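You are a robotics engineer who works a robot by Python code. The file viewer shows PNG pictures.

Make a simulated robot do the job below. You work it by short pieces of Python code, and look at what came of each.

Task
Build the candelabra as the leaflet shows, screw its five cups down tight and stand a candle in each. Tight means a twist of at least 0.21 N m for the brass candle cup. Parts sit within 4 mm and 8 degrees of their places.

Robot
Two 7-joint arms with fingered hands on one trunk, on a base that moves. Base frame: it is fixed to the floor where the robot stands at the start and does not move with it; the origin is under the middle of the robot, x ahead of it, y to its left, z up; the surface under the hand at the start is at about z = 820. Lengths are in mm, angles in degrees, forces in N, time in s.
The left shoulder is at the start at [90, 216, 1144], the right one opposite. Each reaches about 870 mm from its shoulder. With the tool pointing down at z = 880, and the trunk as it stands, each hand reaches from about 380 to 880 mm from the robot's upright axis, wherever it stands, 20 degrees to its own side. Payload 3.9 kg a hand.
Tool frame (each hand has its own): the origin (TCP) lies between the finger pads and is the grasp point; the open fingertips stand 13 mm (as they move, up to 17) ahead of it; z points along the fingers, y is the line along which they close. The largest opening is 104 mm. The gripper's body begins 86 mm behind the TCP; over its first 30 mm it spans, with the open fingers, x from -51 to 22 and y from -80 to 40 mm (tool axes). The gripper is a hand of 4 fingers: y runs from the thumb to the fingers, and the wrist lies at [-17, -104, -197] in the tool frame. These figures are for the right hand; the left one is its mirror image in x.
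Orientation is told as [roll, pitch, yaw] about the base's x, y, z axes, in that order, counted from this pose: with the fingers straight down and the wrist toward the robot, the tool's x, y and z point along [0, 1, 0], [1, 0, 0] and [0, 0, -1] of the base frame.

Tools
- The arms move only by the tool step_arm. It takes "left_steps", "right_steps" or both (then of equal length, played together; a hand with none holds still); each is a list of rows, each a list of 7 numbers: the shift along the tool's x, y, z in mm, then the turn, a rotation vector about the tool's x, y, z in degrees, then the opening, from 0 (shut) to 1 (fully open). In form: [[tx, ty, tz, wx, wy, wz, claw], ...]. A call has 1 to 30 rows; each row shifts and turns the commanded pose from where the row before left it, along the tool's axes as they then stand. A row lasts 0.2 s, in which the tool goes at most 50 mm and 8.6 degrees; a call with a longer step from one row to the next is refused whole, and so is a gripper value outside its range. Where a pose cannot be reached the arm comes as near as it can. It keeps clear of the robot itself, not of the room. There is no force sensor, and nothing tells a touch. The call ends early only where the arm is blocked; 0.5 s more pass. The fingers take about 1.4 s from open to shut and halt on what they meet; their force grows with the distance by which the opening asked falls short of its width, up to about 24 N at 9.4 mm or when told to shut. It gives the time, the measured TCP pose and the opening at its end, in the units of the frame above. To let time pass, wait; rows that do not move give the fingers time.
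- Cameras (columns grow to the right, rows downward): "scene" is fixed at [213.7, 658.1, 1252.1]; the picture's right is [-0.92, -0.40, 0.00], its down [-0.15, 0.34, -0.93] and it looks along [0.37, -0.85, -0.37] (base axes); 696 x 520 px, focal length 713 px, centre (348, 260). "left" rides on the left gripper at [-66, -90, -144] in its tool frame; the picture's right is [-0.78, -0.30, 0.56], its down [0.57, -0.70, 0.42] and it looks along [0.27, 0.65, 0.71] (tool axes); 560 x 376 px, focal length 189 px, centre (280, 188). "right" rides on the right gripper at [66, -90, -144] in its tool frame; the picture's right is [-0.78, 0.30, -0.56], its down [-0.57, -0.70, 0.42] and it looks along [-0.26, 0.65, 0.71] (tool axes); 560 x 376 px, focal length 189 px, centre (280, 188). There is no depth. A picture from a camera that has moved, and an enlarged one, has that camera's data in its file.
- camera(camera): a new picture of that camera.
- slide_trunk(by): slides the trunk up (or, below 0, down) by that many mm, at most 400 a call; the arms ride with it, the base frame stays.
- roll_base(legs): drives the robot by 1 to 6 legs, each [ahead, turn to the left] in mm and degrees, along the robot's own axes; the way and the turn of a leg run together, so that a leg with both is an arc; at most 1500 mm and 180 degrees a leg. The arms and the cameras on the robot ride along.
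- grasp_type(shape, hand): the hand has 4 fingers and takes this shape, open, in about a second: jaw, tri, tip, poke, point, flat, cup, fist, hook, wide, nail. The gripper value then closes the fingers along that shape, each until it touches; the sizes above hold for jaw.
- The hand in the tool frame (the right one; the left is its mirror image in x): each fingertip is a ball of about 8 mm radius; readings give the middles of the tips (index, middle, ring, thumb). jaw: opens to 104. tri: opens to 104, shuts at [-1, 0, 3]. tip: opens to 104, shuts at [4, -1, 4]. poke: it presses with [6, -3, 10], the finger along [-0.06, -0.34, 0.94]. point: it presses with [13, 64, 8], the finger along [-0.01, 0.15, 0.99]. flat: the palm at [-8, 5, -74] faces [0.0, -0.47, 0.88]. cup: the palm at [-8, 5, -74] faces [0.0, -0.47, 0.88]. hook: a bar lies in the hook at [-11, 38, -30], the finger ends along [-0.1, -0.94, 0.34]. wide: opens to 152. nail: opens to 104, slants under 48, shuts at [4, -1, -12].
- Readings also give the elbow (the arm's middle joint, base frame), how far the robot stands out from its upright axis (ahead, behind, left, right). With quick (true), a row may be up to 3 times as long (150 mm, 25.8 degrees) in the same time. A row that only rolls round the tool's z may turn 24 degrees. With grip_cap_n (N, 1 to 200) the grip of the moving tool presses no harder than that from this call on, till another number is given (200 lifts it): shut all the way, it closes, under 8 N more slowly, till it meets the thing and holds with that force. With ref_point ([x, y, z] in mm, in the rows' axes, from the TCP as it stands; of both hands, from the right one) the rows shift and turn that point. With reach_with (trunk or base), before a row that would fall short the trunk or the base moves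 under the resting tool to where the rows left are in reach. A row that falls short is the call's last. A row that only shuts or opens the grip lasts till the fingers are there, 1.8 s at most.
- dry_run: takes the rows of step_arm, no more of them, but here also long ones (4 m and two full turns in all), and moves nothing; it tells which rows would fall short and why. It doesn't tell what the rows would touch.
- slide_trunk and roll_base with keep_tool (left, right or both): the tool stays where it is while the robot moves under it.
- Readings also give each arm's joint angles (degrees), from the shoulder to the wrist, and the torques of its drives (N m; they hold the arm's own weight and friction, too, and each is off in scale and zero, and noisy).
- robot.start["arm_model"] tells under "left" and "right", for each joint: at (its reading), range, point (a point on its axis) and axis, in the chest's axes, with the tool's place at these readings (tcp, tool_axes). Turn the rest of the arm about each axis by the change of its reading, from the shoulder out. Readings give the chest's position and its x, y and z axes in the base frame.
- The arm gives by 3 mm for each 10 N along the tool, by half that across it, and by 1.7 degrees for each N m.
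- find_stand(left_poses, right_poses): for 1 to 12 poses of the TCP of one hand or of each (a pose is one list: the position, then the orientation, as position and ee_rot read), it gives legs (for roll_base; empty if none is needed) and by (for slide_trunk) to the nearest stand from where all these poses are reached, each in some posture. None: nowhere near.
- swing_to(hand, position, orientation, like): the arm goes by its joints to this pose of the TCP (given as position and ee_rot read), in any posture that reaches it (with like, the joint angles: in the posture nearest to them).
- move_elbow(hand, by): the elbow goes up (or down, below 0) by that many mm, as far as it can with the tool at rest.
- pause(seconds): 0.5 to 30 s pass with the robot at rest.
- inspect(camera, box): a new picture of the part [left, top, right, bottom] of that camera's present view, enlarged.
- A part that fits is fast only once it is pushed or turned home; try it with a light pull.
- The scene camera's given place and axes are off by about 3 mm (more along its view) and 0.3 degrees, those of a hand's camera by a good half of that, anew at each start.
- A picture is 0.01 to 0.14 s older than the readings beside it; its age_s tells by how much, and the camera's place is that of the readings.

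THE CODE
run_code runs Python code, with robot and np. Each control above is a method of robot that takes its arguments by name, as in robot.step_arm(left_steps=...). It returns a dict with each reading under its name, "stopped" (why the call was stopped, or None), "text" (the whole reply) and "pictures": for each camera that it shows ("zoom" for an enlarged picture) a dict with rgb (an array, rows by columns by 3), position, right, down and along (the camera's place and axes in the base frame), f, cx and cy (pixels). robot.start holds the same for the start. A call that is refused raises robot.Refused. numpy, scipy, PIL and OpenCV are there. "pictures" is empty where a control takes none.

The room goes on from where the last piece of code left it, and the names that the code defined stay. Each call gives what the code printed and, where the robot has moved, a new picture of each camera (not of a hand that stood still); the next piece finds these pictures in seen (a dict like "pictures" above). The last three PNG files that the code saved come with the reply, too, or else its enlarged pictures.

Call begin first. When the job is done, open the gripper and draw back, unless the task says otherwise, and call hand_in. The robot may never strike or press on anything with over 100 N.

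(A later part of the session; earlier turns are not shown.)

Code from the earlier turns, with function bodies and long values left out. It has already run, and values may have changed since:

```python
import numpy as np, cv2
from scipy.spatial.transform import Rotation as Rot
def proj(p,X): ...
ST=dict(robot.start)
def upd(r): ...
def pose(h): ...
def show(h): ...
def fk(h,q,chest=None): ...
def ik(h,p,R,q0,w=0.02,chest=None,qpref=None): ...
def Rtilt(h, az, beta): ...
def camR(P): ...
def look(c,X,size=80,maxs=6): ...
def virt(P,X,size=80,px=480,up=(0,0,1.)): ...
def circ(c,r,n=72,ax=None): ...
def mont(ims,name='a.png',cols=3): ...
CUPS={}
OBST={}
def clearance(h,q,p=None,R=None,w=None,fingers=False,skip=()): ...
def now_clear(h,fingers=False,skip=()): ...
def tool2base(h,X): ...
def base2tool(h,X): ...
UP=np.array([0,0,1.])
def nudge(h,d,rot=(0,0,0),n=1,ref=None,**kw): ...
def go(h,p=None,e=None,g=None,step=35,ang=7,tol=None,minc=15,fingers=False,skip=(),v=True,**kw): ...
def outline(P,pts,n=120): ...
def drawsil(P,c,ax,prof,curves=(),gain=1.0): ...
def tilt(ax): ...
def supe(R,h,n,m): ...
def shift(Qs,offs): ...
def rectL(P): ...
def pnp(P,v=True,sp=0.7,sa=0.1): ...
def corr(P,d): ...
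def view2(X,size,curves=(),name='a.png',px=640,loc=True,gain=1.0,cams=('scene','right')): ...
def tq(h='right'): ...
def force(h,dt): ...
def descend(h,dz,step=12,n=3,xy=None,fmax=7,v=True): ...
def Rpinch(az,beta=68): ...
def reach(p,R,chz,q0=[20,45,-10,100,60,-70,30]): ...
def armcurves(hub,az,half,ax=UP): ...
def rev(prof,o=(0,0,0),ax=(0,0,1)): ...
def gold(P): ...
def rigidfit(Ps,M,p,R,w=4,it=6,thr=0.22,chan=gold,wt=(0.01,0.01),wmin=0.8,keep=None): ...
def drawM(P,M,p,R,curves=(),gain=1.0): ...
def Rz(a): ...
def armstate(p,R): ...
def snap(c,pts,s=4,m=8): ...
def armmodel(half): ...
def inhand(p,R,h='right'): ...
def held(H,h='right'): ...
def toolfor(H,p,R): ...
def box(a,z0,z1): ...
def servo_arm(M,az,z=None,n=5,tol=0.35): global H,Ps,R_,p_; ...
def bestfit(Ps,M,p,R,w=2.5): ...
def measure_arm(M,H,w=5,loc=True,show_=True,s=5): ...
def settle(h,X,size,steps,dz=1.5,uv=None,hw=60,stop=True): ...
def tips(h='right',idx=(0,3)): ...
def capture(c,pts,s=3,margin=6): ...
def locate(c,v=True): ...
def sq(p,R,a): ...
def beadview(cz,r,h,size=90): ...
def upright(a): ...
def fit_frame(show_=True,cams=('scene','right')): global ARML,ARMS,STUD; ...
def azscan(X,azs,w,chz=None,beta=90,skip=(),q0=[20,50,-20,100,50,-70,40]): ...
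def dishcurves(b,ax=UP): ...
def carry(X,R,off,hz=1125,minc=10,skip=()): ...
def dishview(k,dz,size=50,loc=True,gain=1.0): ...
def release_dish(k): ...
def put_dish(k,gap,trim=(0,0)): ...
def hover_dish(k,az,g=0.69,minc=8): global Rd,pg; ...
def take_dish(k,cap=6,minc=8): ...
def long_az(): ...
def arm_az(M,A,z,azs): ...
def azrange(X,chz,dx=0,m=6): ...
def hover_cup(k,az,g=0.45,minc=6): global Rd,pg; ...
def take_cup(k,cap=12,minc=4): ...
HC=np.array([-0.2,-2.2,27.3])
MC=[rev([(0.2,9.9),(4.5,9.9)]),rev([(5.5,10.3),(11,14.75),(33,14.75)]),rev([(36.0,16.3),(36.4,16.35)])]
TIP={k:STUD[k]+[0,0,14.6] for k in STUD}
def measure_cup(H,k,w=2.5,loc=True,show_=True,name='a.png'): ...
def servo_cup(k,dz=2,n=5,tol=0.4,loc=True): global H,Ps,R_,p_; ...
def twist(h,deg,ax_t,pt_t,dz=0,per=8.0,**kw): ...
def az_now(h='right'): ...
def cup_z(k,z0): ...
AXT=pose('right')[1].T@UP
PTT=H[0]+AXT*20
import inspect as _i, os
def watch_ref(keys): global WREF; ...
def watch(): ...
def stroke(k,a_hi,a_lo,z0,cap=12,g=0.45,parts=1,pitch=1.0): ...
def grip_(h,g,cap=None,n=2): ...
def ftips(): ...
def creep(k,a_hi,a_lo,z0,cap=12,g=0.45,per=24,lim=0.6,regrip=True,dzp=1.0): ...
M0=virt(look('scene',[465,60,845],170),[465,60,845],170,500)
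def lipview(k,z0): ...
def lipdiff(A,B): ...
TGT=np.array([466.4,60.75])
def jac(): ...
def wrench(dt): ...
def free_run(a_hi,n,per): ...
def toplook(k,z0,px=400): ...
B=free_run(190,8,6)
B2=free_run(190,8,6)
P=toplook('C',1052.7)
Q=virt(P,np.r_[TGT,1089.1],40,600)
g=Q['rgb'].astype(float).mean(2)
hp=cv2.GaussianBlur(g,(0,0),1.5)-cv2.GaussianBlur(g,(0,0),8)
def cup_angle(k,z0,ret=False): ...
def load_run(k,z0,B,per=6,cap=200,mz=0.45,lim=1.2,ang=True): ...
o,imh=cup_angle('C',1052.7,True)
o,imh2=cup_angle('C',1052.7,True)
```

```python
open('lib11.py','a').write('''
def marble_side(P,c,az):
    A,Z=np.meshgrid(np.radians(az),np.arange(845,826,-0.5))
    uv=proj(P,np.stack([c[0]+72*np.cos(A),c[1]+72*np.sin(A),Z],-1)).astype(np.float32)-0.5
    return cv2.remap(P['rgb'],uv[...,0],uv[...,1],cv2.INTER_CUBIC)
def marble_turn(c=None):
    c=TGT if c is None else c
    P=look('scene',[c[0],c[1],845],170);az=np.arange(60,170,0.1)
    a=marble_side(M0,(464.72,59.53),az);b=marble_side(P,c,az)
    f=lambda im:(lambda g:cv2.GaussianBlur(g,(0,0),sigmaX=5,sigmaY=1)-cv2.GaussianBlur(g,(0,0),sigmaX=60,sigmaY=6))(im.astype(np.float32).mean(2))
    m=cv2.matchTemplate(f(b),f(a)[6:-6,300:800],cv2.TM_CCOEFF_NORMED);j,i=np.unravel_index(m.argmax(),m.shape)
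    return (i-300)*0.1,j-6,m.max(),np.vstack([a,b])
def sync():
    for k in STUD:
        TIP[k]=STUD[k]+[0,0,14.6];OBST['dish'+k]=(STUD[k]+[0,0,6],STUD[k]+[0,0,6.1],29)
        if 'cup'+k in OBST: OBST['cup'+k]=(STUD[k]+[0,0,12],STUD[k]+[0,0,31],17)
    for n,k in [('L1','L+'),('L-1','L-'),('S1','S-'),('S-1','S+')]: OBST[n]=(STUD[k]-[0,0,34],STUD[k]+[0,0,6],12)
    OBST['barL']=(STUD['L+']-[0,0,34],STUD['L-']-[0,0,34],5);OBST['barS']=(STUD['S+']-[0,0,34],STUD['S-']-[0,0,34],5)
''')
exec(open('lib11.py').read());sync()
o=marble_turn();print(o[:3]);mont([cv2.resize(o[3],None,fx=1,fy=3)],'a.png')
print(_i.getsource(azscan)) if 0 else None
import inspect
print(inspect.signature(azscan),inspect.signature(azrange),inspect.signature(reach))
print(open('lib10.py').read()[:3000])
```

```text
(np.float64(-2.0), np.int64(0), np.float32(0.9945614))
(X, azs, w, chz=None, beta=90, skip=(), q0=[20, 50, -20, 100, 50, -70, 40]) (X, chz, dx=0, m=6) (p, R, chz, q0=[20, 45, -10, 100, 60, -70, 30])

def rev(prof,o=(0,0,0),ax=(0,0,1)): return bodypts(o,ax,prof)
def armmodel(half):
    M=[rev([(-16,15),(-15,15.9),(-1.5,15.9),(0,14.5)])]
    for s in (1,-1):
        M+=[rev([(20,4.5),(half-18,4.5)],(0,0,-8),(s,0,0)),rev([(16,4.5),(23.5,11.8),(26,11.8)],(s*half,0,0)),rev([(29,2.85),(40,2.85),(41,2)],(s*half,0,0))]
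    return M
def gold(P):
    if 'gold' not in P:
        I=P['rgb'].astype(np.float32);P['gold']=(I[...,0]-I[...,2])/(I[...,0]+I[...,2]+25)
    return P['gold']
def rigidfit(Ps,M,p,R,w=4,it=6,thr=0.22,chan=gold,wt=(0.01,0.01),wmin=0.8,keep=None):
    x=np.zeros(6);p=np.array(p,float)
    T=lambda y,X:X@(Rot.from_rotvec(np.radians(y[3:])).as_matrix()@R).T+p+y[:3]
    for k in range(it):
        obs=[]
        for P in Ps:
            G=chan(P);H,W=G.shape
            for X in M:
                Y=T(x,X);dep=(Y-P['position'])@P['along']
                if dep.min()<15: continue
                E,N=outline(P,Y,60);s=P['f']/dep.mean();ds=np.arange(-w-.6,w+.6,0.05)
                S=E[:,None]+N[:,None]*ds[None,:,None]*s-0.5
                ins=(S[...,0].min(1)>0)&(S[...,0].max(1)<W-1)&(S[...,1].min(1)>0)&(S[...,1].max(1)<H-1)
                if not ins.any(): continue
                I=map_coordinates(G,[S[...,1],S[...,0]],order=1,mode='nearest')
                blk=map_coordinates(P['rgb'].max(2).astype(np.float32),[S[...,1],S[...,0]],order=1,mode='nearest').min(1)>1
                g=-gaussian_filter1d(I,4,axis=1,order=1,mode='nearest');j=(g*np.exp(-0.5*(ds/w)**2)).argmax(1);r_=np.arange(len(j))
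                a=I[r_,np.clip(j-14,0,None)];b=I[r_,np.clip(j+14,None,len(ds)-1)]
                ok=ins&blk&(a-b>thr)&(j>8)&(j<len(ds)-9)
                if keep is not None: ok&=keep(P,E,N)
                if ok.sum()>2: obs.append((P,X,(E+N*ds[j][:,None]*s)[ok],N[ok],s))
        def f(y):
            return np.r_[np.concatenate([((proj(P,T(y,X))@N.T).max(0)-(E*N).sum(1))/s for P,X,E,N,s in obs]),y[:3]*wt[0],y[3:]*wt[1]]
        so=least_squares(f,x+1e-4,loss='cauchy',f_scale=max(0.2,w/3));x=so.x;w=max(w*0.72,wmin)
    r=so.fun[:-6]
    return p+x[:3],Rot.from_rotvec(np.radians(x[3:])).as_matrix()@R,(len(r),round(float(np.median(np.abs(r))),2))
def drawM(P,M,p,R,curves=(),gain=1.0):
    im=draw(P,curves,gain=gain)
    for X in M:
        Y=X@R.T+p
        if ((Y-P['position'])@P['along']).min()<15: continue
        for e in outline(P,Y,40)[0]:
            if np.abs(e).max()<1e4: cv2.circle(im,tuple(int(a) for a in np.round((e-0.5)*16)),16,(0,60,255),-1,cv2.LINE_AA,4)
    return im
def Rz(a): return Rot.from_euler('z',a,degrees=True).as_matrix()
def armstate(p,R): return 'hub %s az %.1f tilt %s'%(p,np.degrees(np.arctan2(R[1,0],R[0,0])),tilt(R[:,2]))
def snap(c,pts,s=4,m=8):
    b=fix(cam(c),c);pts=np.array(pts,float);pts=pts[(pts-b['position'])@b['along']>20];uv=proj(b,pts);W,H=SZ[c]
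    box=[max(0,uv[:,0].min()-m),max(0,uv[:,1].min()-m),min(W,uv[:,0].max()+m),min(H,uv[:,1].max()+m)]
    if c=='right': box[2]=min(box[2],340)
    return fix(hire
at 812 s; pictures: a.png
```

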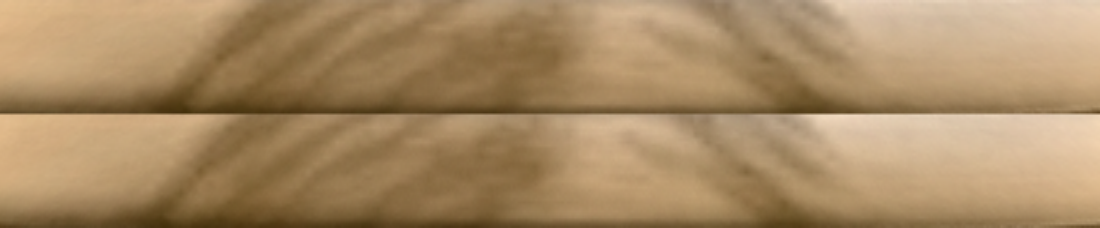

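```python
for chz in [1385,1300,1220]:
    for k in ['c3','c2','c1','c5']:
        print(chz,k,azrange(np.r_[CUPS[k][:2],854.3],chz))
for chz in [1220,1300,1385]:
    for k in ['L+','L-','S+','S-']:
        print(chz,k,azrange(STUD[k]+[0,0,33],chz))
```

```text
1385 c3 (20, 130)
1385 c2 None
1385 c1 None
1385 c5 (-30, 190)
1300 c3 (-10, 150)
1300 c2 None
1300 c1 None
1300 c5 (-20, 260)
1220 c3 (-20, 170)
1220 c2 (20, 130)
1220 c1 None
1220 c5 (0, 200)
1220 L+ (90, 250)
1220 L- None
1220 S+ (90, 220)
1220 S- None
1300 L+ (70, 250)
1300 L- (70, 240)
1300 S+ (80, 230)
1300 S- (110, 250)
1385 L+ (60, 230)
1385 L- (50, 260)
1385 S+ (60, 250)
1385 S- (80, 260)
at 812 s; pictures: none, as the robot has not moved
```

```python
go('right',[560,-150,1150],Rtilt('right',90,90),fingers=True,minc=10)
r=upd(robot.move_elbow(hand='right',by=-150));show('right')
go('right',[620,-290,1150],Rtilt('right',80,90),fingers=True,minc=10)
r=upd(robot.slide_trunk(by=-60));show('right');print(ST['chest position'])
Qs=hover_cup('c3',80)
```

```text
right [ 563.3 -149.6 1152.3] err [-3.3 -0.4 -2.3] [ 0.5  0.2 -0.1] w 46.8 q [ 81  75 -93 128  45 -61  87] clear 182 thumb dishL-
right [ 562.8 -149.8 1152.1] [-0.5 -0.2  0.2] w 46.8 q [ 41.8  60.9 -49.9 125.1  36.4 -79.6  67.7] elb [ 248.3 -443.  1297.5] t 814.7
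right [ 618.8 -289.5 1151.1] err [ 1.2 -0.5 -1.1] [-0.2 -0.2  0.2] w 46.8 q [ 37  70 -42 112  44 -70  61] clear 146 index leaf11
right [ 618.5 -290.6 1091.7] [  0.2   0.1 -10.1] w 46.8 q [ 37.1  70.3 -41.9 112.4  44.5 -69.5  61. ] elb [ 212.4 -472.  1265.7] t 817.5
[-1.1, -0.4, 1326.7]
right [ 676.3 -315.3 1090.4] err [-1.8 -0.3  1.3] [-0.2  0.2  0.1] w 46.7 q [ 44  64 -44  98  47 -67  52] clear 97 index leaf11
right [ 674.4 -316.3  889.5] err [ 0.1  0.7 -0.2] [ 0.1  0.1 -0.1] w 46.7 q [ 34  49 -52  77  29 -46  57] clear 25 index c2
at 823 s; pictures: scene, right, left, a.png
```

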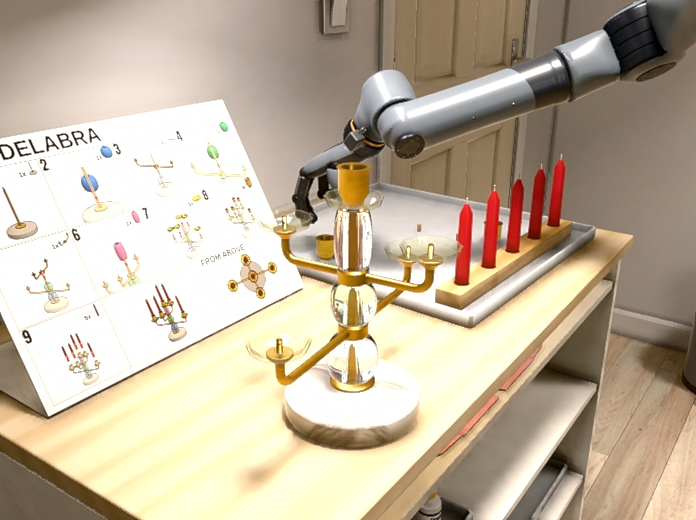

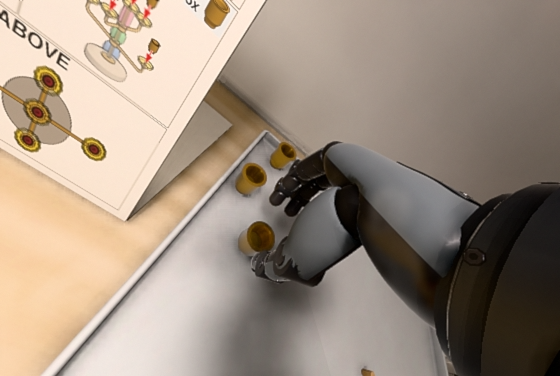

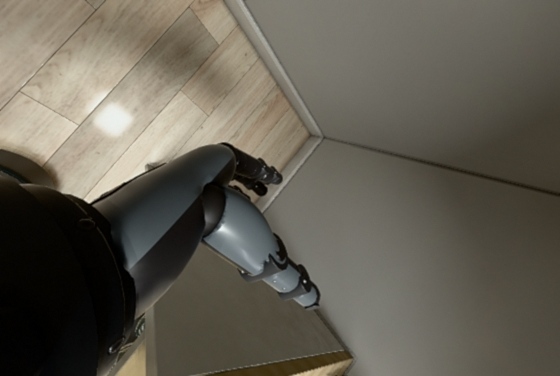

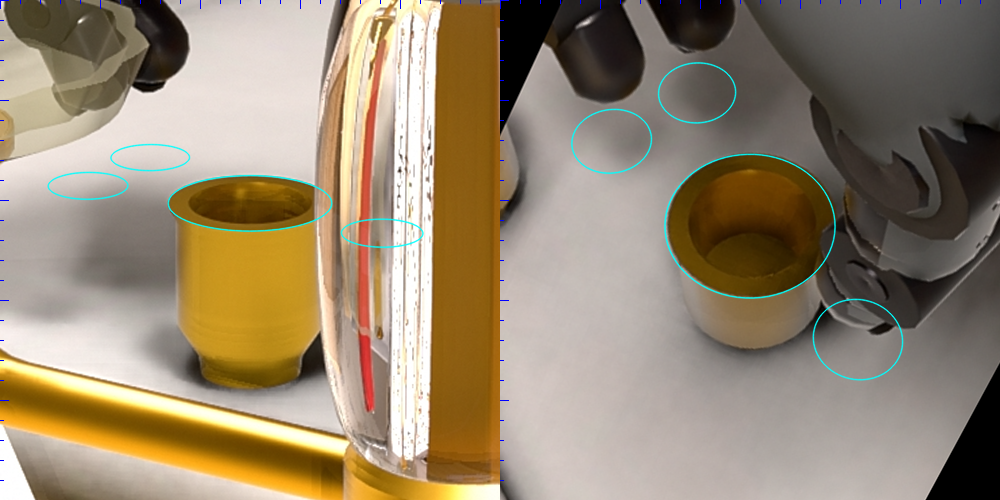

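```python
take_cup('c3')
go('right',np.r_[pose('right')[0][:2],1090],fingers=True,minc=10)
upd(robot.slide_trunk(by=60));show('right');print(ST['chest position'])
```

```text
width 35.6 [[8.3, 24.8, 3.9], [-10.9, 25.2, 4.0], [-30.1, -6.8, -53.9], [-0.5, -26.0, 3.5]]
width 25.0 [[8.3, 20.3, 4.4], [-10.3, 20.4, 3.4], [-29.6, -6.9, -58.2], [-0.5, -20.5, 3.1]]
width 23.2 [[7.8, 19.2, 3.8], [-11.6, 19.2, 4.6], [-30.2, -4.7, -63.6], [-0.2, -20.1, 2.3]]
22.9 [[7.8, 19.2, 3.8], [-11.6, 19.2, 4.6], [-28.9, -4.9, -64.2], [-0.2, -20.1, 2.3]]
right [ 674.6 -316.8 1089.2] err [0.8 1.7 0.8] [0. 0. 0.] w 22.8 q [ 44  65 -44  98  48 -66  52] clear 104 index leaf11
right [ 674.1 -316.3 1149. ] [  0.3   0.2 -10.2] w 22.8 q [ 44.1  64.8 -44.   97.7  47.7 -66.6  52.5] elb [ 246.9 -454.7 1321. ] t 833.6
[0.1, 0.4, 1384.0]
at 834 s; pictures: scene, right, left, c.png
```

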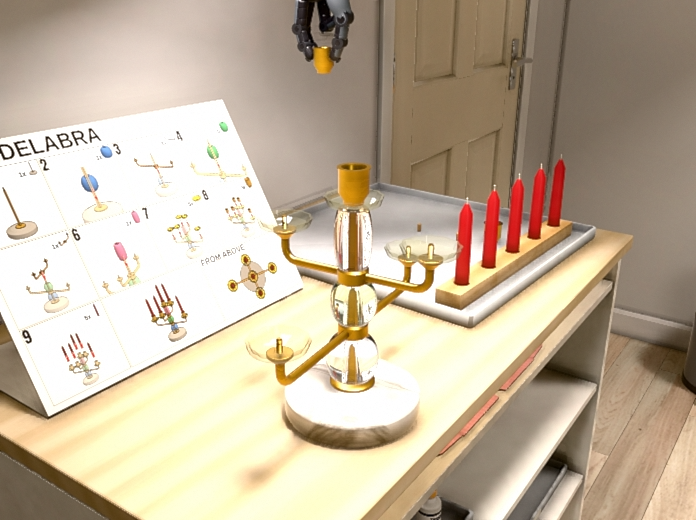

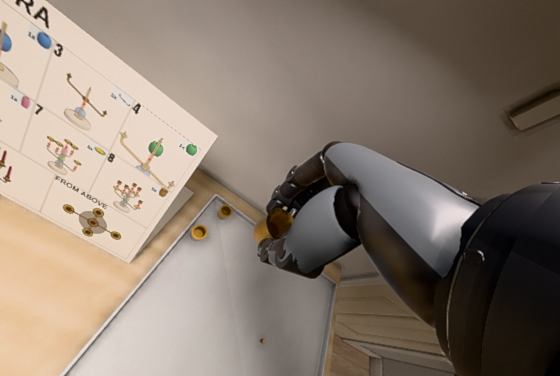

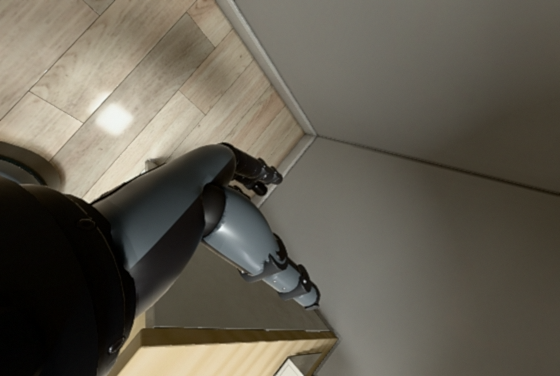

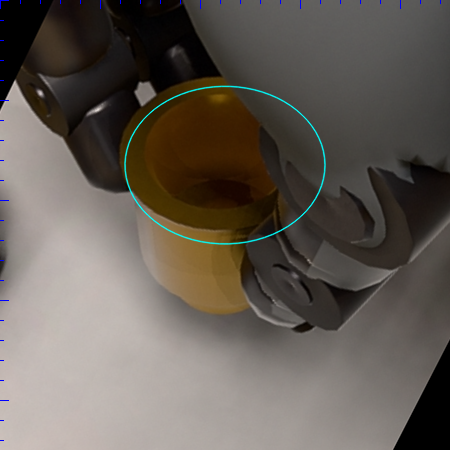

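```python
go('right',[570,-60,1160],Rtilt('right',125,90),fingers=True,minc=10)
K='L+';R_=Rtilt('right',165,90)
carry(TIP[K]+[0,0,8],R_,HC,hz=1160,minc=8,skip=('dish'+K,'L1'))
H=inhand(tool2base('right',HC),np.eye(3));p_,R_,Ps=measure_cup(H,K)
```

```text
right [ 569.2  -59.2 1160.9] err [ 0.8 -0.8 -0.9] [ 0.3  0.1 -0.2] w 22.5 q [ 50  54 -52 118  52 -66  35] clear 130 index dishS+
right [ 483.   192.  1003.7] err [-2.3 -0.  -0.6] [-0.4  0.1 -0. ] w 22.1 q [ 56  16 -75  88  53 -48   8] clear 34 wrist cupC
cup [479.62 196.86 977.57] tilt [ 3.9  -4.59] (131, 0.18) off [-0.71  7.04  9.73]
at 843 s; pictures: scene, right, a.png
```

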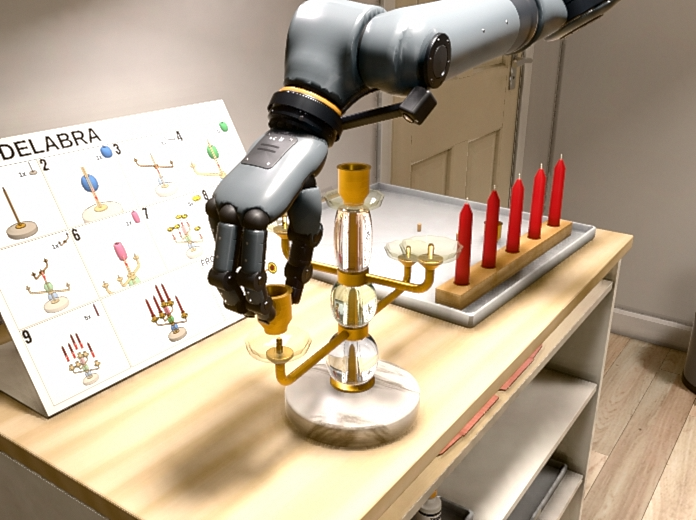

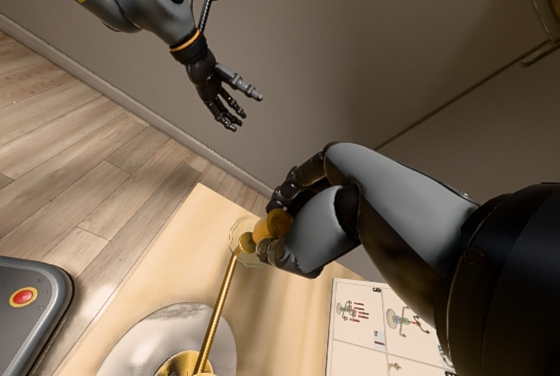

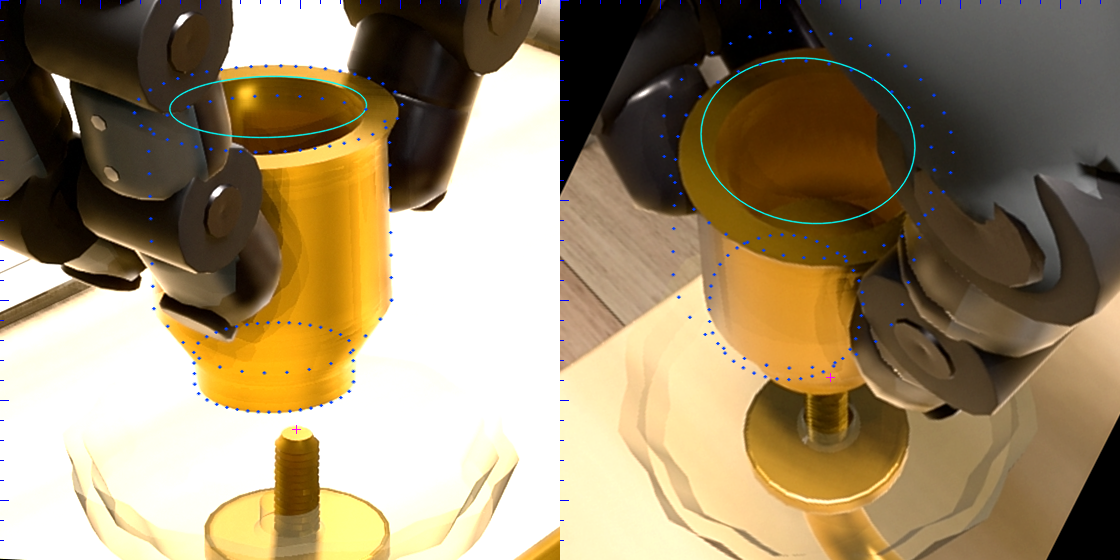

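```python
open('lib11.py','a').write('''
MST=[rev([(-9.8,4.5),(-2.3,11.8),(0.2,11.8)]),rev([(3.2,2.85),(14.2,2.85),(15.0,2)])]
def bestfit(Ps,M,p,R,starts,w=2,wt=(0.01,0.01),thr=0.15):
    out=[]
    for d in starts:
        try: out.append(rigidfit(Ps,M,p+np.array(d,float),R,w=w,it=7,thr=thr,wt=wt))
        except Exception as e: pass
    return max(out,key=lambda a:a[2][0]*(1-a[2][1]))
ST5=[(0,0,0),(2,0,0),(-2,0,0),(0,2,0),(0,-2,0)]
def measure2(H,k,starts=ST5,name='a.png',stud=True):
    p_,R_=held(H);X=p_+[0,0,6]
    Ps=[look('scene',X,80),look('right',X,85)]
    if stud:
        s,Rs,qs=bestfit(Ps,MST,STUD[k],np.eye(3),ST5,w=1.5,wt=(0.02,2));print('stud',s,'moved',s-STUD[k],qs)
    else: s,Rs=STUD[k],np.eye(3)
    p_,R_,q_=bestfit(Ps,MC,p_,R_,starts,w=2,wt=(0.01,0.15))
    print('cup',p_,'tilt',tilt(R_[:,2]),q_,'off',p_-s-[0,0,14.6])
    ims=[]
    for P in Ps:
        Q=virt(P,X,80,560);Q['rgb']=drawM(Q,MST,s,Rs);ims.append(drawM(Q,MC,p_,R_,[s+[0,0,14.6],circ(p_+36.4*R_[:,2],12,ax=R_[:,2])],gain=1.1))
    mont(ims,name);return p_,R_,s
''')
exec(open('lib11.py').read())
print(locate('right',False))
p_,R_,s_=measure2(H,K)
```

```text
[-0.38 -1.01 -0.76 -0.02  0.12 -0.15]
stud [479.62 191.08 953.84] moved [-0.71  1.26  0.6 ] (173, 0.2)
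cup [480.35 195.21 976.79] tilt [ 4.45 -3.52] (132, 0.14) off [0.73 4.13 8.35]
at 843 s; pictures: a.png
```

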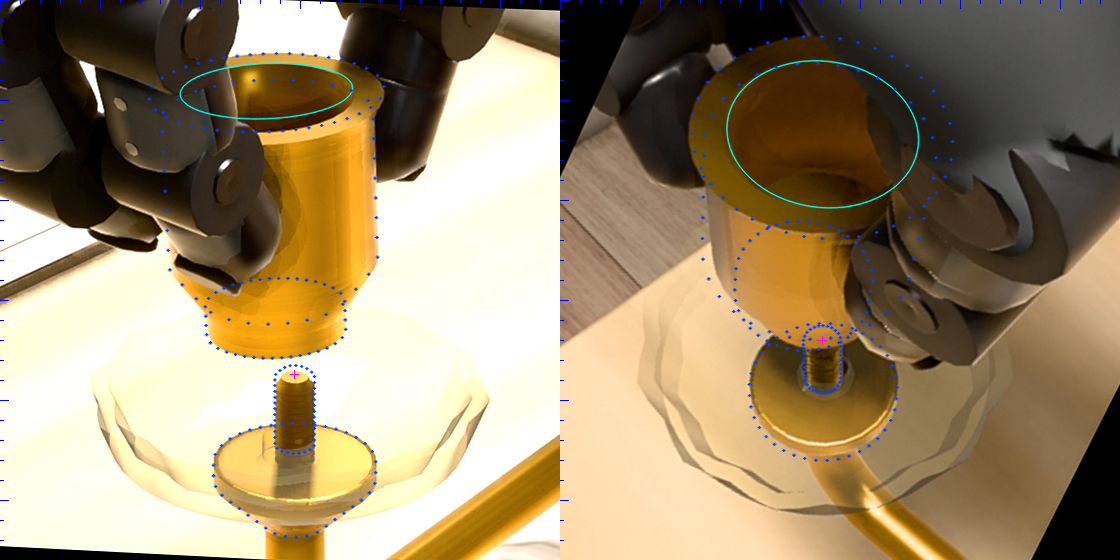

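```python
open('lib11.py','a').write('''
from scipy.optimize import minimize
def gradim(Q,s):
    I=np.sqrt(Q['rgb'].astype(np.float32)+4);I=cv2.GaussianBlur(I,(0,0),s)
    gx=cv2.Sobel(I,cv2.CV_32F,1,0,ksize=3)/8*s;gy=cv2.Sobel(I,cv2.CV_32F,0,1,ksize=3)/8*s
    c=cv2.GaussianBlur(Q['rgb'].astype(np.float32),(0,0),2);gd=np.clip(((c[...,0]-c[...,2])/(c[...,0]+c[...,2]+10)-0.12)/0.12,0,1)
    return gx,gy,gd
def curvepts(Q,C):
    E=proj(Q,C)[:-1];T=np.roll(E,-1,0)-np.roll(E,1,0);T/=np.linalg.norm(T,axis=1)[:,None];N=np.c_[T[:,1],-T[:,0]]
    if np.mean(((E-E.mean(0))*N).sum(1))<0: N=-N
    return E,N
def cupcurves(Q,p,R):
    ax=R[:,2];out=[curvepts(Q,circ(p+36.4*ax,r,48,ax)) for r in (16.35,RIN)]
    o=[]
    for X in MC: o.append(X@R.T+p)
    hulls=[outline(Q,Y,48) for Y in o]
    for i,(E,N) in enumerate(hulls):
        ok=np.ones(len(E),bool)
        for j,(E2,N2) in enumerate(hulls):
            if j!=i: ok&=((E[:,None]-E2[None])*N2[None]).sum(-1).max(1)>-0.5
        out.append((E[ok],N[ok]))
    return np.vstack([a for a,b in out]),np.vstack([b for a,b in out])
RIN=12.0
def escore(Q,G,E,N):
    gx,gy,gd=G;u=np.clip(E-0.5,0,gx.shape[0]-1.01).astype(np.float32)
    f=lambda A,u:cv2.remap(A,u[None,:,0].copy(),u[None,:,1].copy(),cv2.INTER_LINEAR)[0]
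    g=np.linalg.norm(f(gx,u)*N[:,:1]+f(gy,u)*N[:,1:],axis=1);w=f(gd,np.clip(u-N*6,0,gx.shape[0]-1.01).astype(np.float32))
    return np.tanh(g/0.5)*w
def edgecup(Qs,p,R,curves=cupcurves,starts=ST5,free=(0,1,2,3,4),wt=0.0004):
    k=Qs[0]['f']/np.linalg.norm(p-Qs[0]['position']);free=list(free)
    def T(y):
        x=np.zeros(5);x[free]=y;Rr=Rot.from_rotvec(np.radians([x[3],x[4],0])).as_matrix()@R
        return p+R[:,2]*25+x[:3]-Rr[:,2]*25,Rr,x
    def run(y,s):
        def f(y):
            a,b,x=T(y);return -sum(escore(Q,G,*curves(Q,a,b)).mean() for Q,G in zip(Qs,GS[s]))+wt*(x[3]**2+x[4]**2)
        so=minimize(f,y,method='Nelder-Mead',options=dict(initial_simplex=np.vstack([y,y+np.diag(np.array([1,1,1,2,2.])[free])*s*1.5]),xatol=0.05,fatol=1e-3,maxfev=220));return so.x,so.fun
    GS={s:[gradim(Q,s*k) for Q in Qs] for s in (0.7,0.3)}
    res=sorted([run(run(np.r_[d,0,0][free].astype(float),0.7)[0],0.3) for d in starts],key=lambda a:a[1])
    a,b,x=T(res[0][0]);return a,b,[round(r[1],3) for r in res]
def drawE(Q,E,col=(0,60,255)):
    im=Q['rgb'].copy()
    for e in E: cv2.circle(im,tuple(int(a) for a in np.round((e-0.5)*16)),18,col,-1,cv2.LINE_AA,4)
    return im
''')
exec(open('lib11.py').read())
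import time;t=time.time()
p0,R0_=held(H);X=p0+[0,0,6];Qs=[virt(look(c,X,85),X,80,560) for c in ('scene','right')]
p_,R_,sc=edgecup(Qs,p0,R0_);print(p_,tilt(R_[:,2]),sc,p_-s_-[0,0,14.6],time.time()-t,len(MC))
mont([drawE(Q,cupcurves(Q,p_,R_)[0]) for Q in Qs],'a.png')
```

```text
[481.54 193.72 976.32] [2.37 0.06] [np.float64(-1.246), np.float64(-1.246), np.float64(-1.11), np.float64(-0.979), np.float64(-0.957)] [1.92 2.64 7.88] 6.4098474979400635 3
at 843 s; pictures: a.png
```

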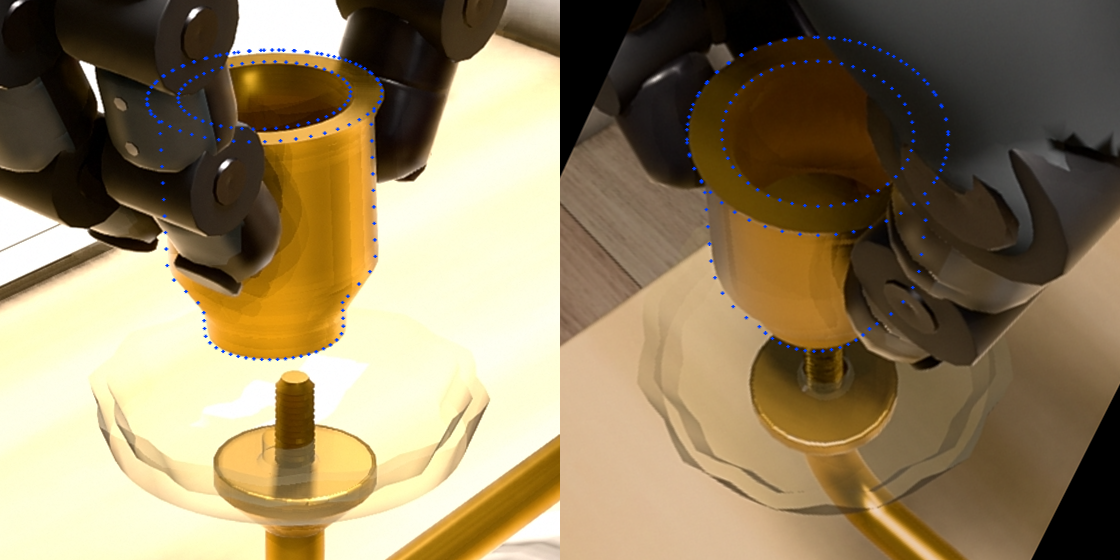

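```python
open('lib11.py','a').write('''
CP=dict(rl=16.1,ri=11.4,rb=14.6,rf=9.8,h=36.2)
def setcup():
    global MC2
    c=CP;MC2=[rev([(0,c['rf']),(4.5,c['rf'])]),rev([(4.5,c['rf']),(12.2,c['rb']),(33,c['rb'])]),rev([(33,c['rb']),(c['h'],c['rl'])])]
def cupcurves(Q,p,R):
    ax=R[:,2];out=[curvepts(Q,circ(p+CP['h']*ax,r,48,ax)) for r in (CP['rl'],CP['ri'])]
    hulls=[outline(Q,X@R.T+p,48) for X in MC2]
    for i,(E,N) in enumerate(hulls[:2]):
        ok=np.ones(len(E),bool)
        for j,(E2,N2) in enumerate(hulls):
            if j!=i: ok&=((E[:,None]-E2[None])*N2[None]).sum(-1).max(1)>0.3
        out.append((E[ok],N[ok]))
    return np.vstack([a for a,b in out]),np.vstack([b for a,b in out])
MS2=rev([(5,2.85),(13.8,2.85),(14.6,2.0)])
def studcurves(Q,p,R):
    E,N=curvepts(Q,circ(p,11.7,48));E2,N2=outline(Q,MS2+p,24);ok=N2[:,1]<0.4
    return np.vstack([E,E2[ok]]),np.vstack([N,N2[ok]])
setcup()
''')
exec(open('lib11.py').read())
print([np.unique(np.round(np.c_[X[:,2],np.hypot(X[:,0],X[:,1])],2),axis=0).tolist() for X in MC])
for it in range(2):
    p_,R_,sc=edgecup(Qs,p_,R_,curves=cupcurves,starts=[(0,0,0)]);print(p_,tilt(R_[:,2]),sc)
    GS=[gradim(Q,0.2*7) for Q in Qs]
    for key in CP:
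        v0=CP[key];sc=[]
        for d in np.arange(-0.6,0.61,0.1):
            CP[key]=v0+d;setcup();sc.append(sum(escore(Q,G,*cupcurves(Q,p_,R_)).mean() for Q,G in zip(Qs,GS)))
        CP[key]=round(v0-0.6+0.1*int(np.argmax(sc)),2);setcup()
    print(CP)
s_,_,sc=edgecup(Qs,STUD[K],np.eye(3),curves=studcurves,free=(0,1,2));print(s_,s_-STUD[K],sc,p_-s_-[0,0,14.6])
mont([drawE(Q,np.vstack([cupcurves(Q,p_,R_)[0],studcurves(Q,s_,None)[0]])) for Q in Qs],'a.png')
```

```text
[[[0.2, 9.9], [4.5, 9.9]], [[5.5, 10.3], [11.0, 14.75], [33.0, 14.75]], [[36.0, 16.3], [36.4, 16.35]]]
[481.67 193.68 976.44] [1.64 0.07] [np.float64(-1.227)]
{'rl': 16.1, 'ri': 11.6, 'rb': 14.6, 'rf': 9.4, 'h': 36.2}
[481.21 194.29 976.98] [ 2.45 -1.94] [np.float64(-1.203)]
{'rl': 16.1, 'ri': 11.5, 'rb': 14.5, 'rf': 9.7, 'h': 36.1}
[479.53 191.09 953.88] [-0.8   1.27  0.64] [np.float64(-1.651), np.float64(-1.651), np.float64(-1.651), np.float64(-1.65), np.float64(-1.445)] [1.68 3.2  8.5 ]
at 843 s; pictures: a.png
```

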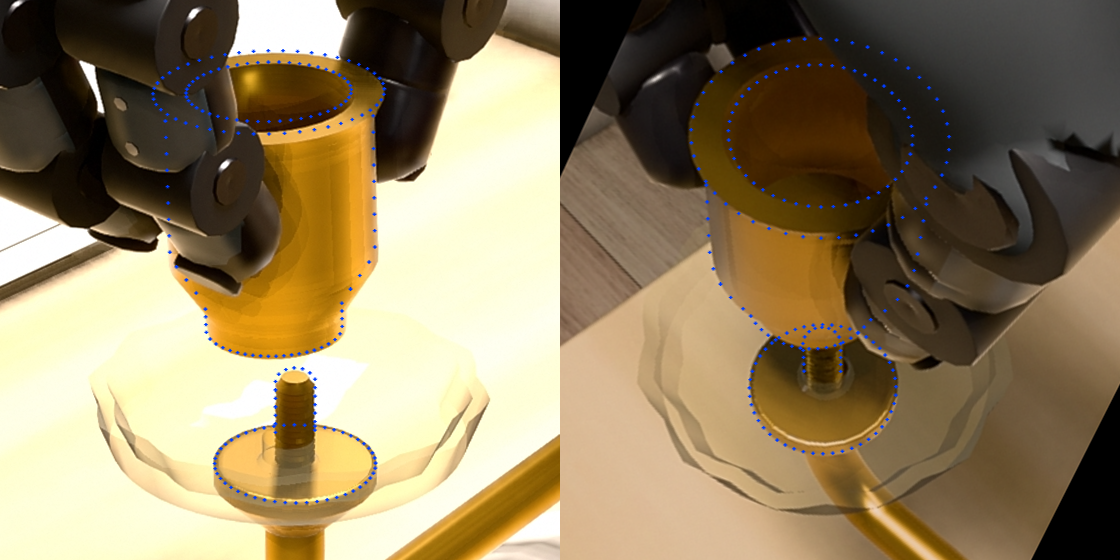

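```python
open('lib11.py','a').write('''
CP=dict(rl=16.25,ri=11.55,rb=14.7,rf=9.85,h=36.3)
def setcup():
    global MC2
    c=CP;MC2=[rev([(0.1,c['rf']),(4.8,c['rf'])]),rev([(4.8,c['rf']),(11.0,c['rb']),(33,c['rb'])]),rev([(33,c['rb']),(c['h'],c['rl'])])]
setcup()
def tie(Q,s,rng=3.5):
    k=Q['f']/np.linalg.norm(s-Q['position']);E,N=studcurves(Q,s,None);G=gradim(Q,0.3*k)
    g=np.arange(-rng,rng+.01,0.35)*k;sc=np.array([[escore(Q,G,E+[a,b],N).mean() for a in g] for b in g]);j,i=np.unravel_index(sc.argmax(),sc.shape)
    so=minimize(lambda d:-escore(Q,G,E+d,N).mean(),[g[i],g[j]],method='Nelder-Mead',options=dict(initial_simplex=np.array([[0,0],[1.5,0],[0,1.5]])+[g[i],g[j]],xatol=0.1,fatol=1e-4))
    Q=dict(Q);Q['cx']+=so.x[0];Q['cy']+=so.x[1];return Q,(so.x/k).round(2),round(-so.fun,2)
def measure2(H,k,starts=ST5,name='a.png',cams=('scene','right')):
    p0,R0_=held(H);X=p0+[0,0,6];Qs=[]
    for c in cams:
        Q,d,q=tie(virt(look(c,X,85),X,80,560),STUD[k]);Qs.append(Q);print(c,d,q,end=' | ')
    p_,R_,sc=edgecup(Qs,p0,R0_,curves=cupcurves,starts=starts)
    print('cup tilt',tilt(R_[:,2]),'off',p_-TIP[k],np.array(sc))
    mont([drawE(Q,np.vstack([cupcurves(Q,p_,R_)[0],studcurves(Q,STUD[k],None)[0]])) for Q in Qs],name);return p_,R_,Qs
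''')
exec(open('lib11.py').read())
p_,R_,Qs=measure2(H,K)
```

```text
scene [0.07 0.15] 0.91 | right [-1.46 -0.63] 0.74 | cup tilt [ 1.49 -0.38] off [1.95 2.82 8.14] [-1.26 -1.26 -1.25 -1.23 -1.02]
at 843 s; pictures: a.png
```

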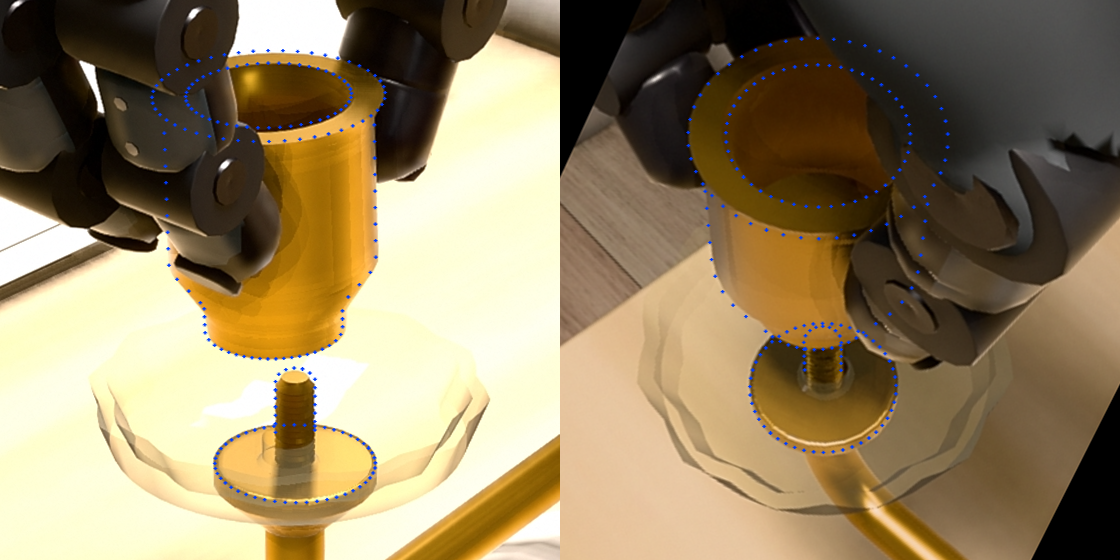

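```python
open('lib11.py','a').write('''
def servo2(k,dz=2,n=5,tol=0.4,cams=('scene','right')):
    global H,p_,R_,Qs
    for i in range(n):
        H=inhand(p_,R_);d=TIP[k]+[0,0,dz]-p_;rot=upright(R_[:,2])
        if np.abs(d[:2]).max()<tol and abs(d[2])<1 and np.abs(rot).max()<1.0: return True
        nudge('right',d*0.8,np.where(np.abs(rot)>0.6,rot*0.7,0),ref=p_)
        p_,R_,Qs=measure2(H,k,starts=[(0,0,0),(1,1,0),(-1,-1,0)],cams=cams)
    return False
''')
exec(open('lib11.py').read())
print(servo2(K));show('right')
```

```text
scene [-0.33  0.13] 0.85 | right [-0.81  1.04] 0.58 | cup tilt [0.31 0.2 ] off [0.3  0.13 3.92] [-1.21 -1.16 -1.03]
scene [-0.38 -0.02] 0.83 | right [-0.25 -0.74] 0.56 | cup tilt [0.51 0.3 ] off [-0.31  0.32  2.06] [-1.2  -1.18 -1.18]
True
right [479.  189.6 997.6] [-1.2 -0.6 75.1] w 22.1 q [ 55.1  16.7 -75.5  89.   50.3 -47.4   8.6] elb [ 328.4 -238.9 1236.5] t 844.5
at 845 s; pictures: scene, right, a.png
```

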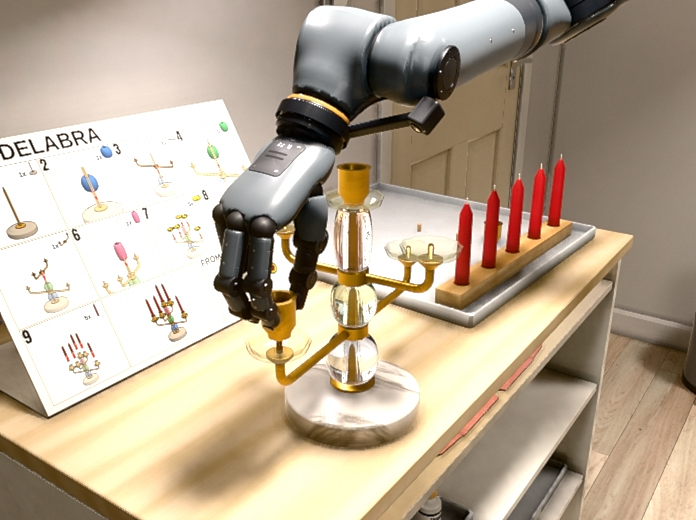

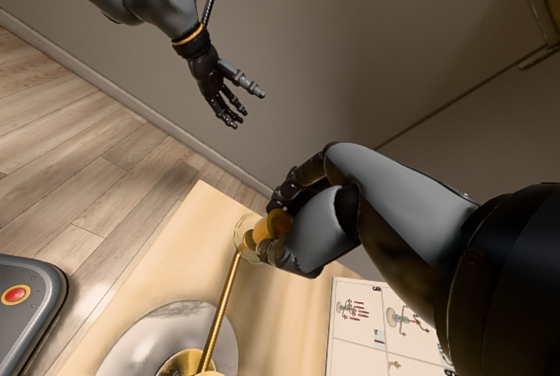

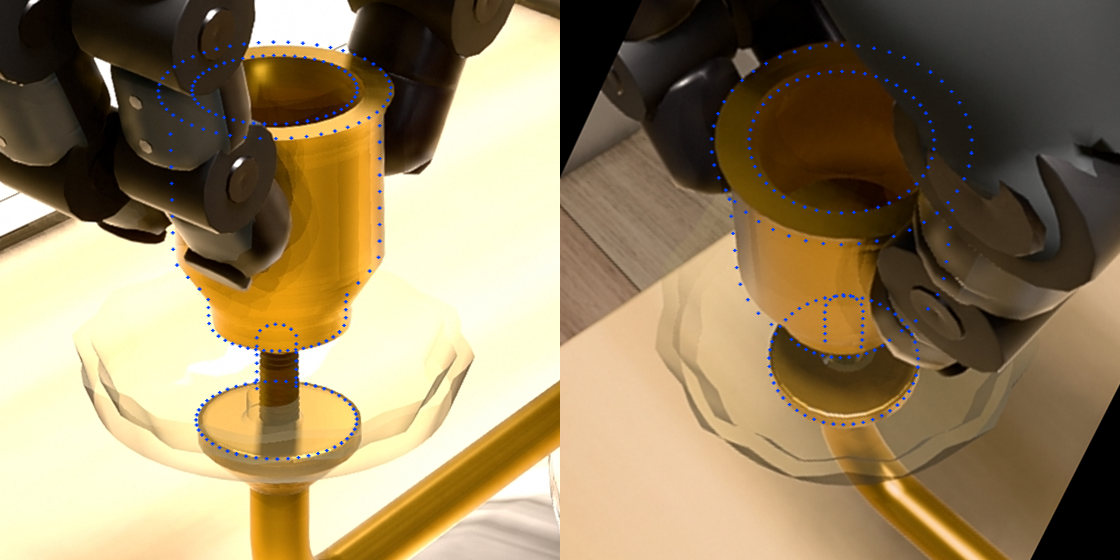

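```python
watch_ref(['S-','S+'])
over=settle('right',p_+[0,0,18],60,14,dz=1.0,uv=(330,330),hw=70)
z,s,q,im=cup_z(K,TIP[K][2]-6.6);print(z,z-TIP[K][2],s,q,over,watch());mont([im],'a.png')
```

```text
cmd 1.0 sunk 0.83 side 0.63 q 1.00 [478.4, 190.4, 996.0] [ 2.   3.7 -1.6]
cmd 2.0 sunk 1.65 side 0.46 q 1.00 [479.3, 188.7, 994.0] [ 0.6  2.3 -0.7]
cmd 3.0 sunk 2.00 side 0.08 q 1.00 [480.5, 190.2, 993.5] [-0.7 -0.8  0.2]
cmd 4.0 sunk 2.55 side 0.49 q 0.99 [479.6, 190.4, 993.3] [-2.  -0.9 -0.2]
cmd 5.0 sunk 3.77 side -0.11 q 1.00 [480.1, 190.2, 993.3] [-0.1 -0.1 -0.7]
cmd 6.0 sunk 5.22 side -0.45 q 1.00 [479.7, 190.4, 990.0] [ 0.7  0.3 -0.6]
cmd 7.0 sunk 6.53 side -0.22 q 1.00 [479.3, 190.4, 990.2] [ 2.2  3.5 -1.4]
cmd 8.0 sunk 6.82 side -0.08 q 1.00 [479.6, 190.4, 989.7] [-0.9 -1.2  0.2]
cmd 9.0 sunk 8.39 side -0.17 q 0.99 [478.8, 190.7, 988.6] [-0.8  1.1 -1.3]
cmd 10.0 sunk 8.55 side -0.23 q 0.99 [478.6, 190.6, 988.4] [3.1 3.8 0.6]
cmd 11.0 sunk 8.62 side -0.25 q 0.99 [478.7, 190.6, 988.2] [-1.1 -0.2  4.3]
960.6432308534033 -7.196508682722651 0.07721093721930675 (79, 0.11) 2.37738784311958 {'S-': (-0.07, 0.01, 1.0), 'S+': (0.18, 8.28, 0.65)}
at 850 s; pictures: scene, right, a.png
```

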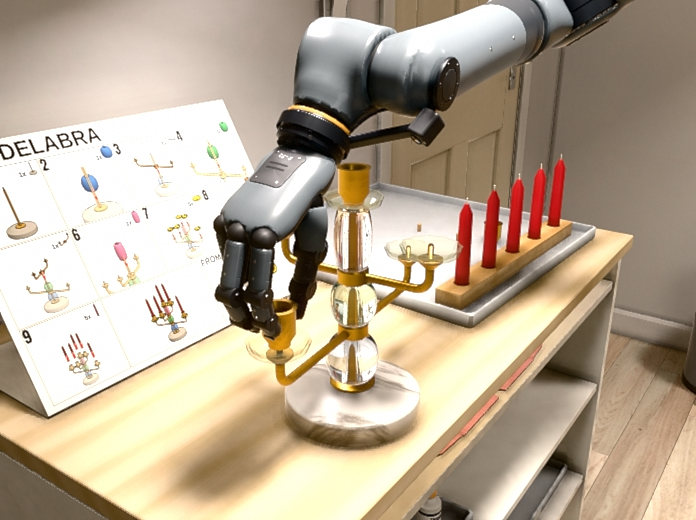

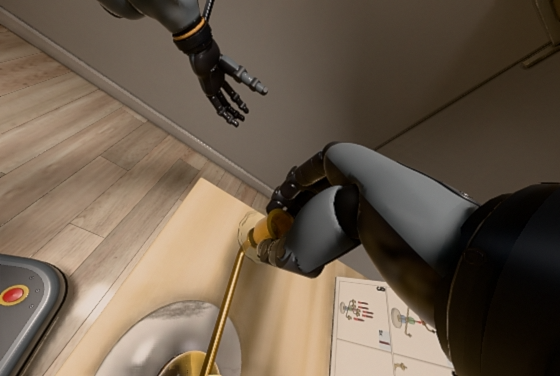

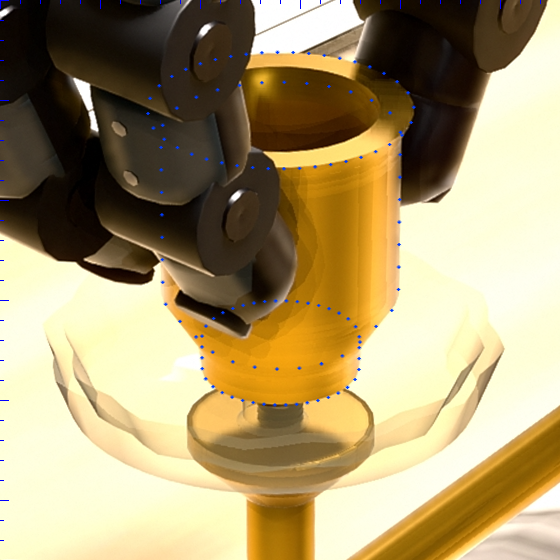

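```python
R=pose('right')[1];AXT=R.T@UP;print(AXT,H[0],base2tool('right',TIP[K]+[0,0,13]));PTT=np.array([-1.3,0.2,7.0])
watch_ref(['S-','L-']);WREF[K]=virt(look('scene',STUD[K]+[0,0,-8],50),STUD[K]+[0,0,-8],50,300)
ims=[]
for i in range(2):
    twist('right',-42,AXT,PTT,-0.15,per=6);z,s,q,im=cup_z(K,960.5);print(az_now(),tool2base('right',PTT),z,s,q,watch(),now_clear('right',True));ims.append(im)
mont(ims,'a.png')
```

```text
[-0.02  0.01 -1.  ] [-0.26  0.5  27.71] [-1.63 -0.42  7.39]
123.08743202156424 [480.62 190.94 979.93] 960.5246524535552 0.0060065969681210715 (88, 0.11) {'S-': (-0.02, 0.01, 0.98), 'L-': (0.08, 0.02, 0.99), 'L+': (-0.05, -0.06, 0.99)} (np.float64(-8.505861686950944), 'thumb', 'dishL+')
80.67800537937227 [480.57 190.   980.54] 960.457613579671 -0.025045731059754037 (79, 0.15) {'S-': (-0.05, -0.01, 1.0), 'L-': (0.12, -0.01, 0.99), 'L+': (-0.1, -0.01, 0.99)} (np.float64(-7.446395878931888), 'thumb', 'dishL+')
at 854 s; pictures: scene, right, a.png
```

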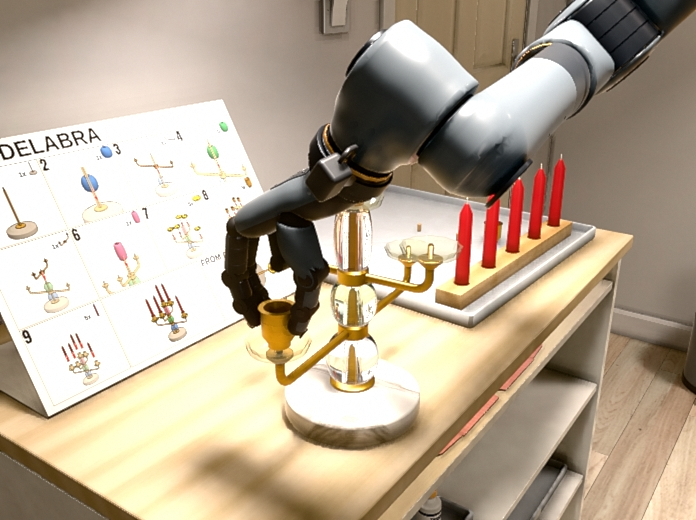

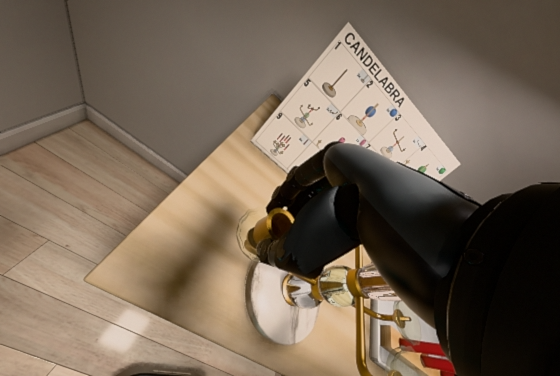

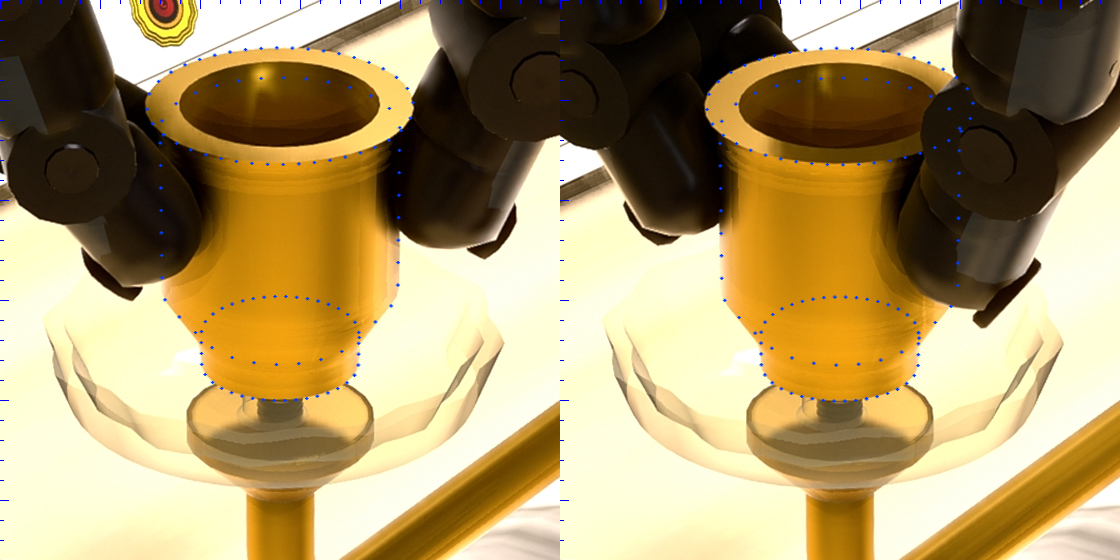

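```python
open('lib11.py','a').write('''
def swingclear(k,azs,w=47):
    p0,R0_=pose('right');c=tool2base('right',PTT);q=np.array(ST['right_joint angles']);a0=az_now()
    for a in azs:
        R=Rz(a-a0)@R0_;p=c-R@PTT;q,e=ik('right',p,R,q,w=0.05);cl=clearance('right',q,p,R,w,True,('dish'+k,'L1','L-1','S1','S-1','cup'+k))
        print(a,'err %.1f'%e,np.round(q).astype(int),'%.0f %s %s'%cl)
def strokes(k,n,a_hi,a_lo,z,g=0.45,first=0):
    ims=[];c0=None
    for i in range(n):
        grip_('right',g)
        c=tool2base('right',PTT)
        if i==0 and first: nudge('right',[0,0,first])
        z,im=stroke(k,a_hi,a_lo,z-(a_hi-a_lo)/360,g=g);ims.append(im)
    print(np.round(ST['right_joint angles']),ST['right_elbow'])
    mont(ims[-3:],'a.png');return z
''')
exec(open('lib11.py').read())
swingclear(K,range(80,231,25))
```

```text
80 err 0.0 [ 48  -5 -77  74   7 -91  97] 57 thumb barL
105 err 0.0 [ 49   5 -80  85  10 -77  80] 52 wrist dishC
130 err 0.0 [ 53  14 -82  90  20 -59  59] 34 wrist dishC
155 err 0.1 [ 60  19 -85  91  40 -43  32] 22 wrist cupC
180 err 0.2 [ 63  17 -80  85  72 -42 -14] 26 wrist cupC
205 err 0.1 [ 63   9 -70  70  92 -58 -56] 16 cam cupC
230 err 0.2 [ 69  -4 -65  45  99 -77 -89] 31 cam cupC
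at 854 s; pictures: none, as the robot has not moved
```

```python
z=strokes(K,4,205,80,960.46,first=1.5)
```

```text
t 865 az 80 ax [481.2 189.6 979.3] w [24.0, 23.4] z 960.71 side -0.54 (82, 0.15) tq [-1.24 -0.49  0.  ] {'S-': (-0.23, 0.02, 1.0), 'L-': (0.78, 0.27, 0.99), 'L+': (-0.61, -0.53, 0.99)}
t 877 az 80 ax [481.1 190.4 979.6] w [22.9, 22.6] z 960.42 side -0.82 (75, 0.14) tq [-0.69 -0.95 -0.01] {'S-': (-0.31, 0.06, 0.99), 'L-': (1.11, 0.3, 0.99), 'L+': (-0.87, -0.63, 0.99)}
t 888 az 80 ax [480.  189.9 981. ] w [21.9, 22.7] z 960.03 side -0.39 (74, 0.1) tq [-0.52 -0.6  -0.04] {'S-': (-0.16, -0.02, 0.99), 'L-': (0.76, 0.25, 0.99), 'L+': (-0.46, -0.54, 0.99)}
t 900 az 80 ax [480.3 189.5 979.6] w [23.2, 21.7] z 959.57 side -0.45 (77, 0.1) tq [-0.59 -0.43  0.08] {'S-': (-0.18, -0.01, 0.99), 'L-': (0.74, 0.16, 0.99), 'L+': (-0.47, -0.44, 0.99)}
[ 66.  -0. -93.  78.  30. -87. 112.] [333.2, -141.6, 1262.4]
at 900 s; pictures: scene, a.png
```

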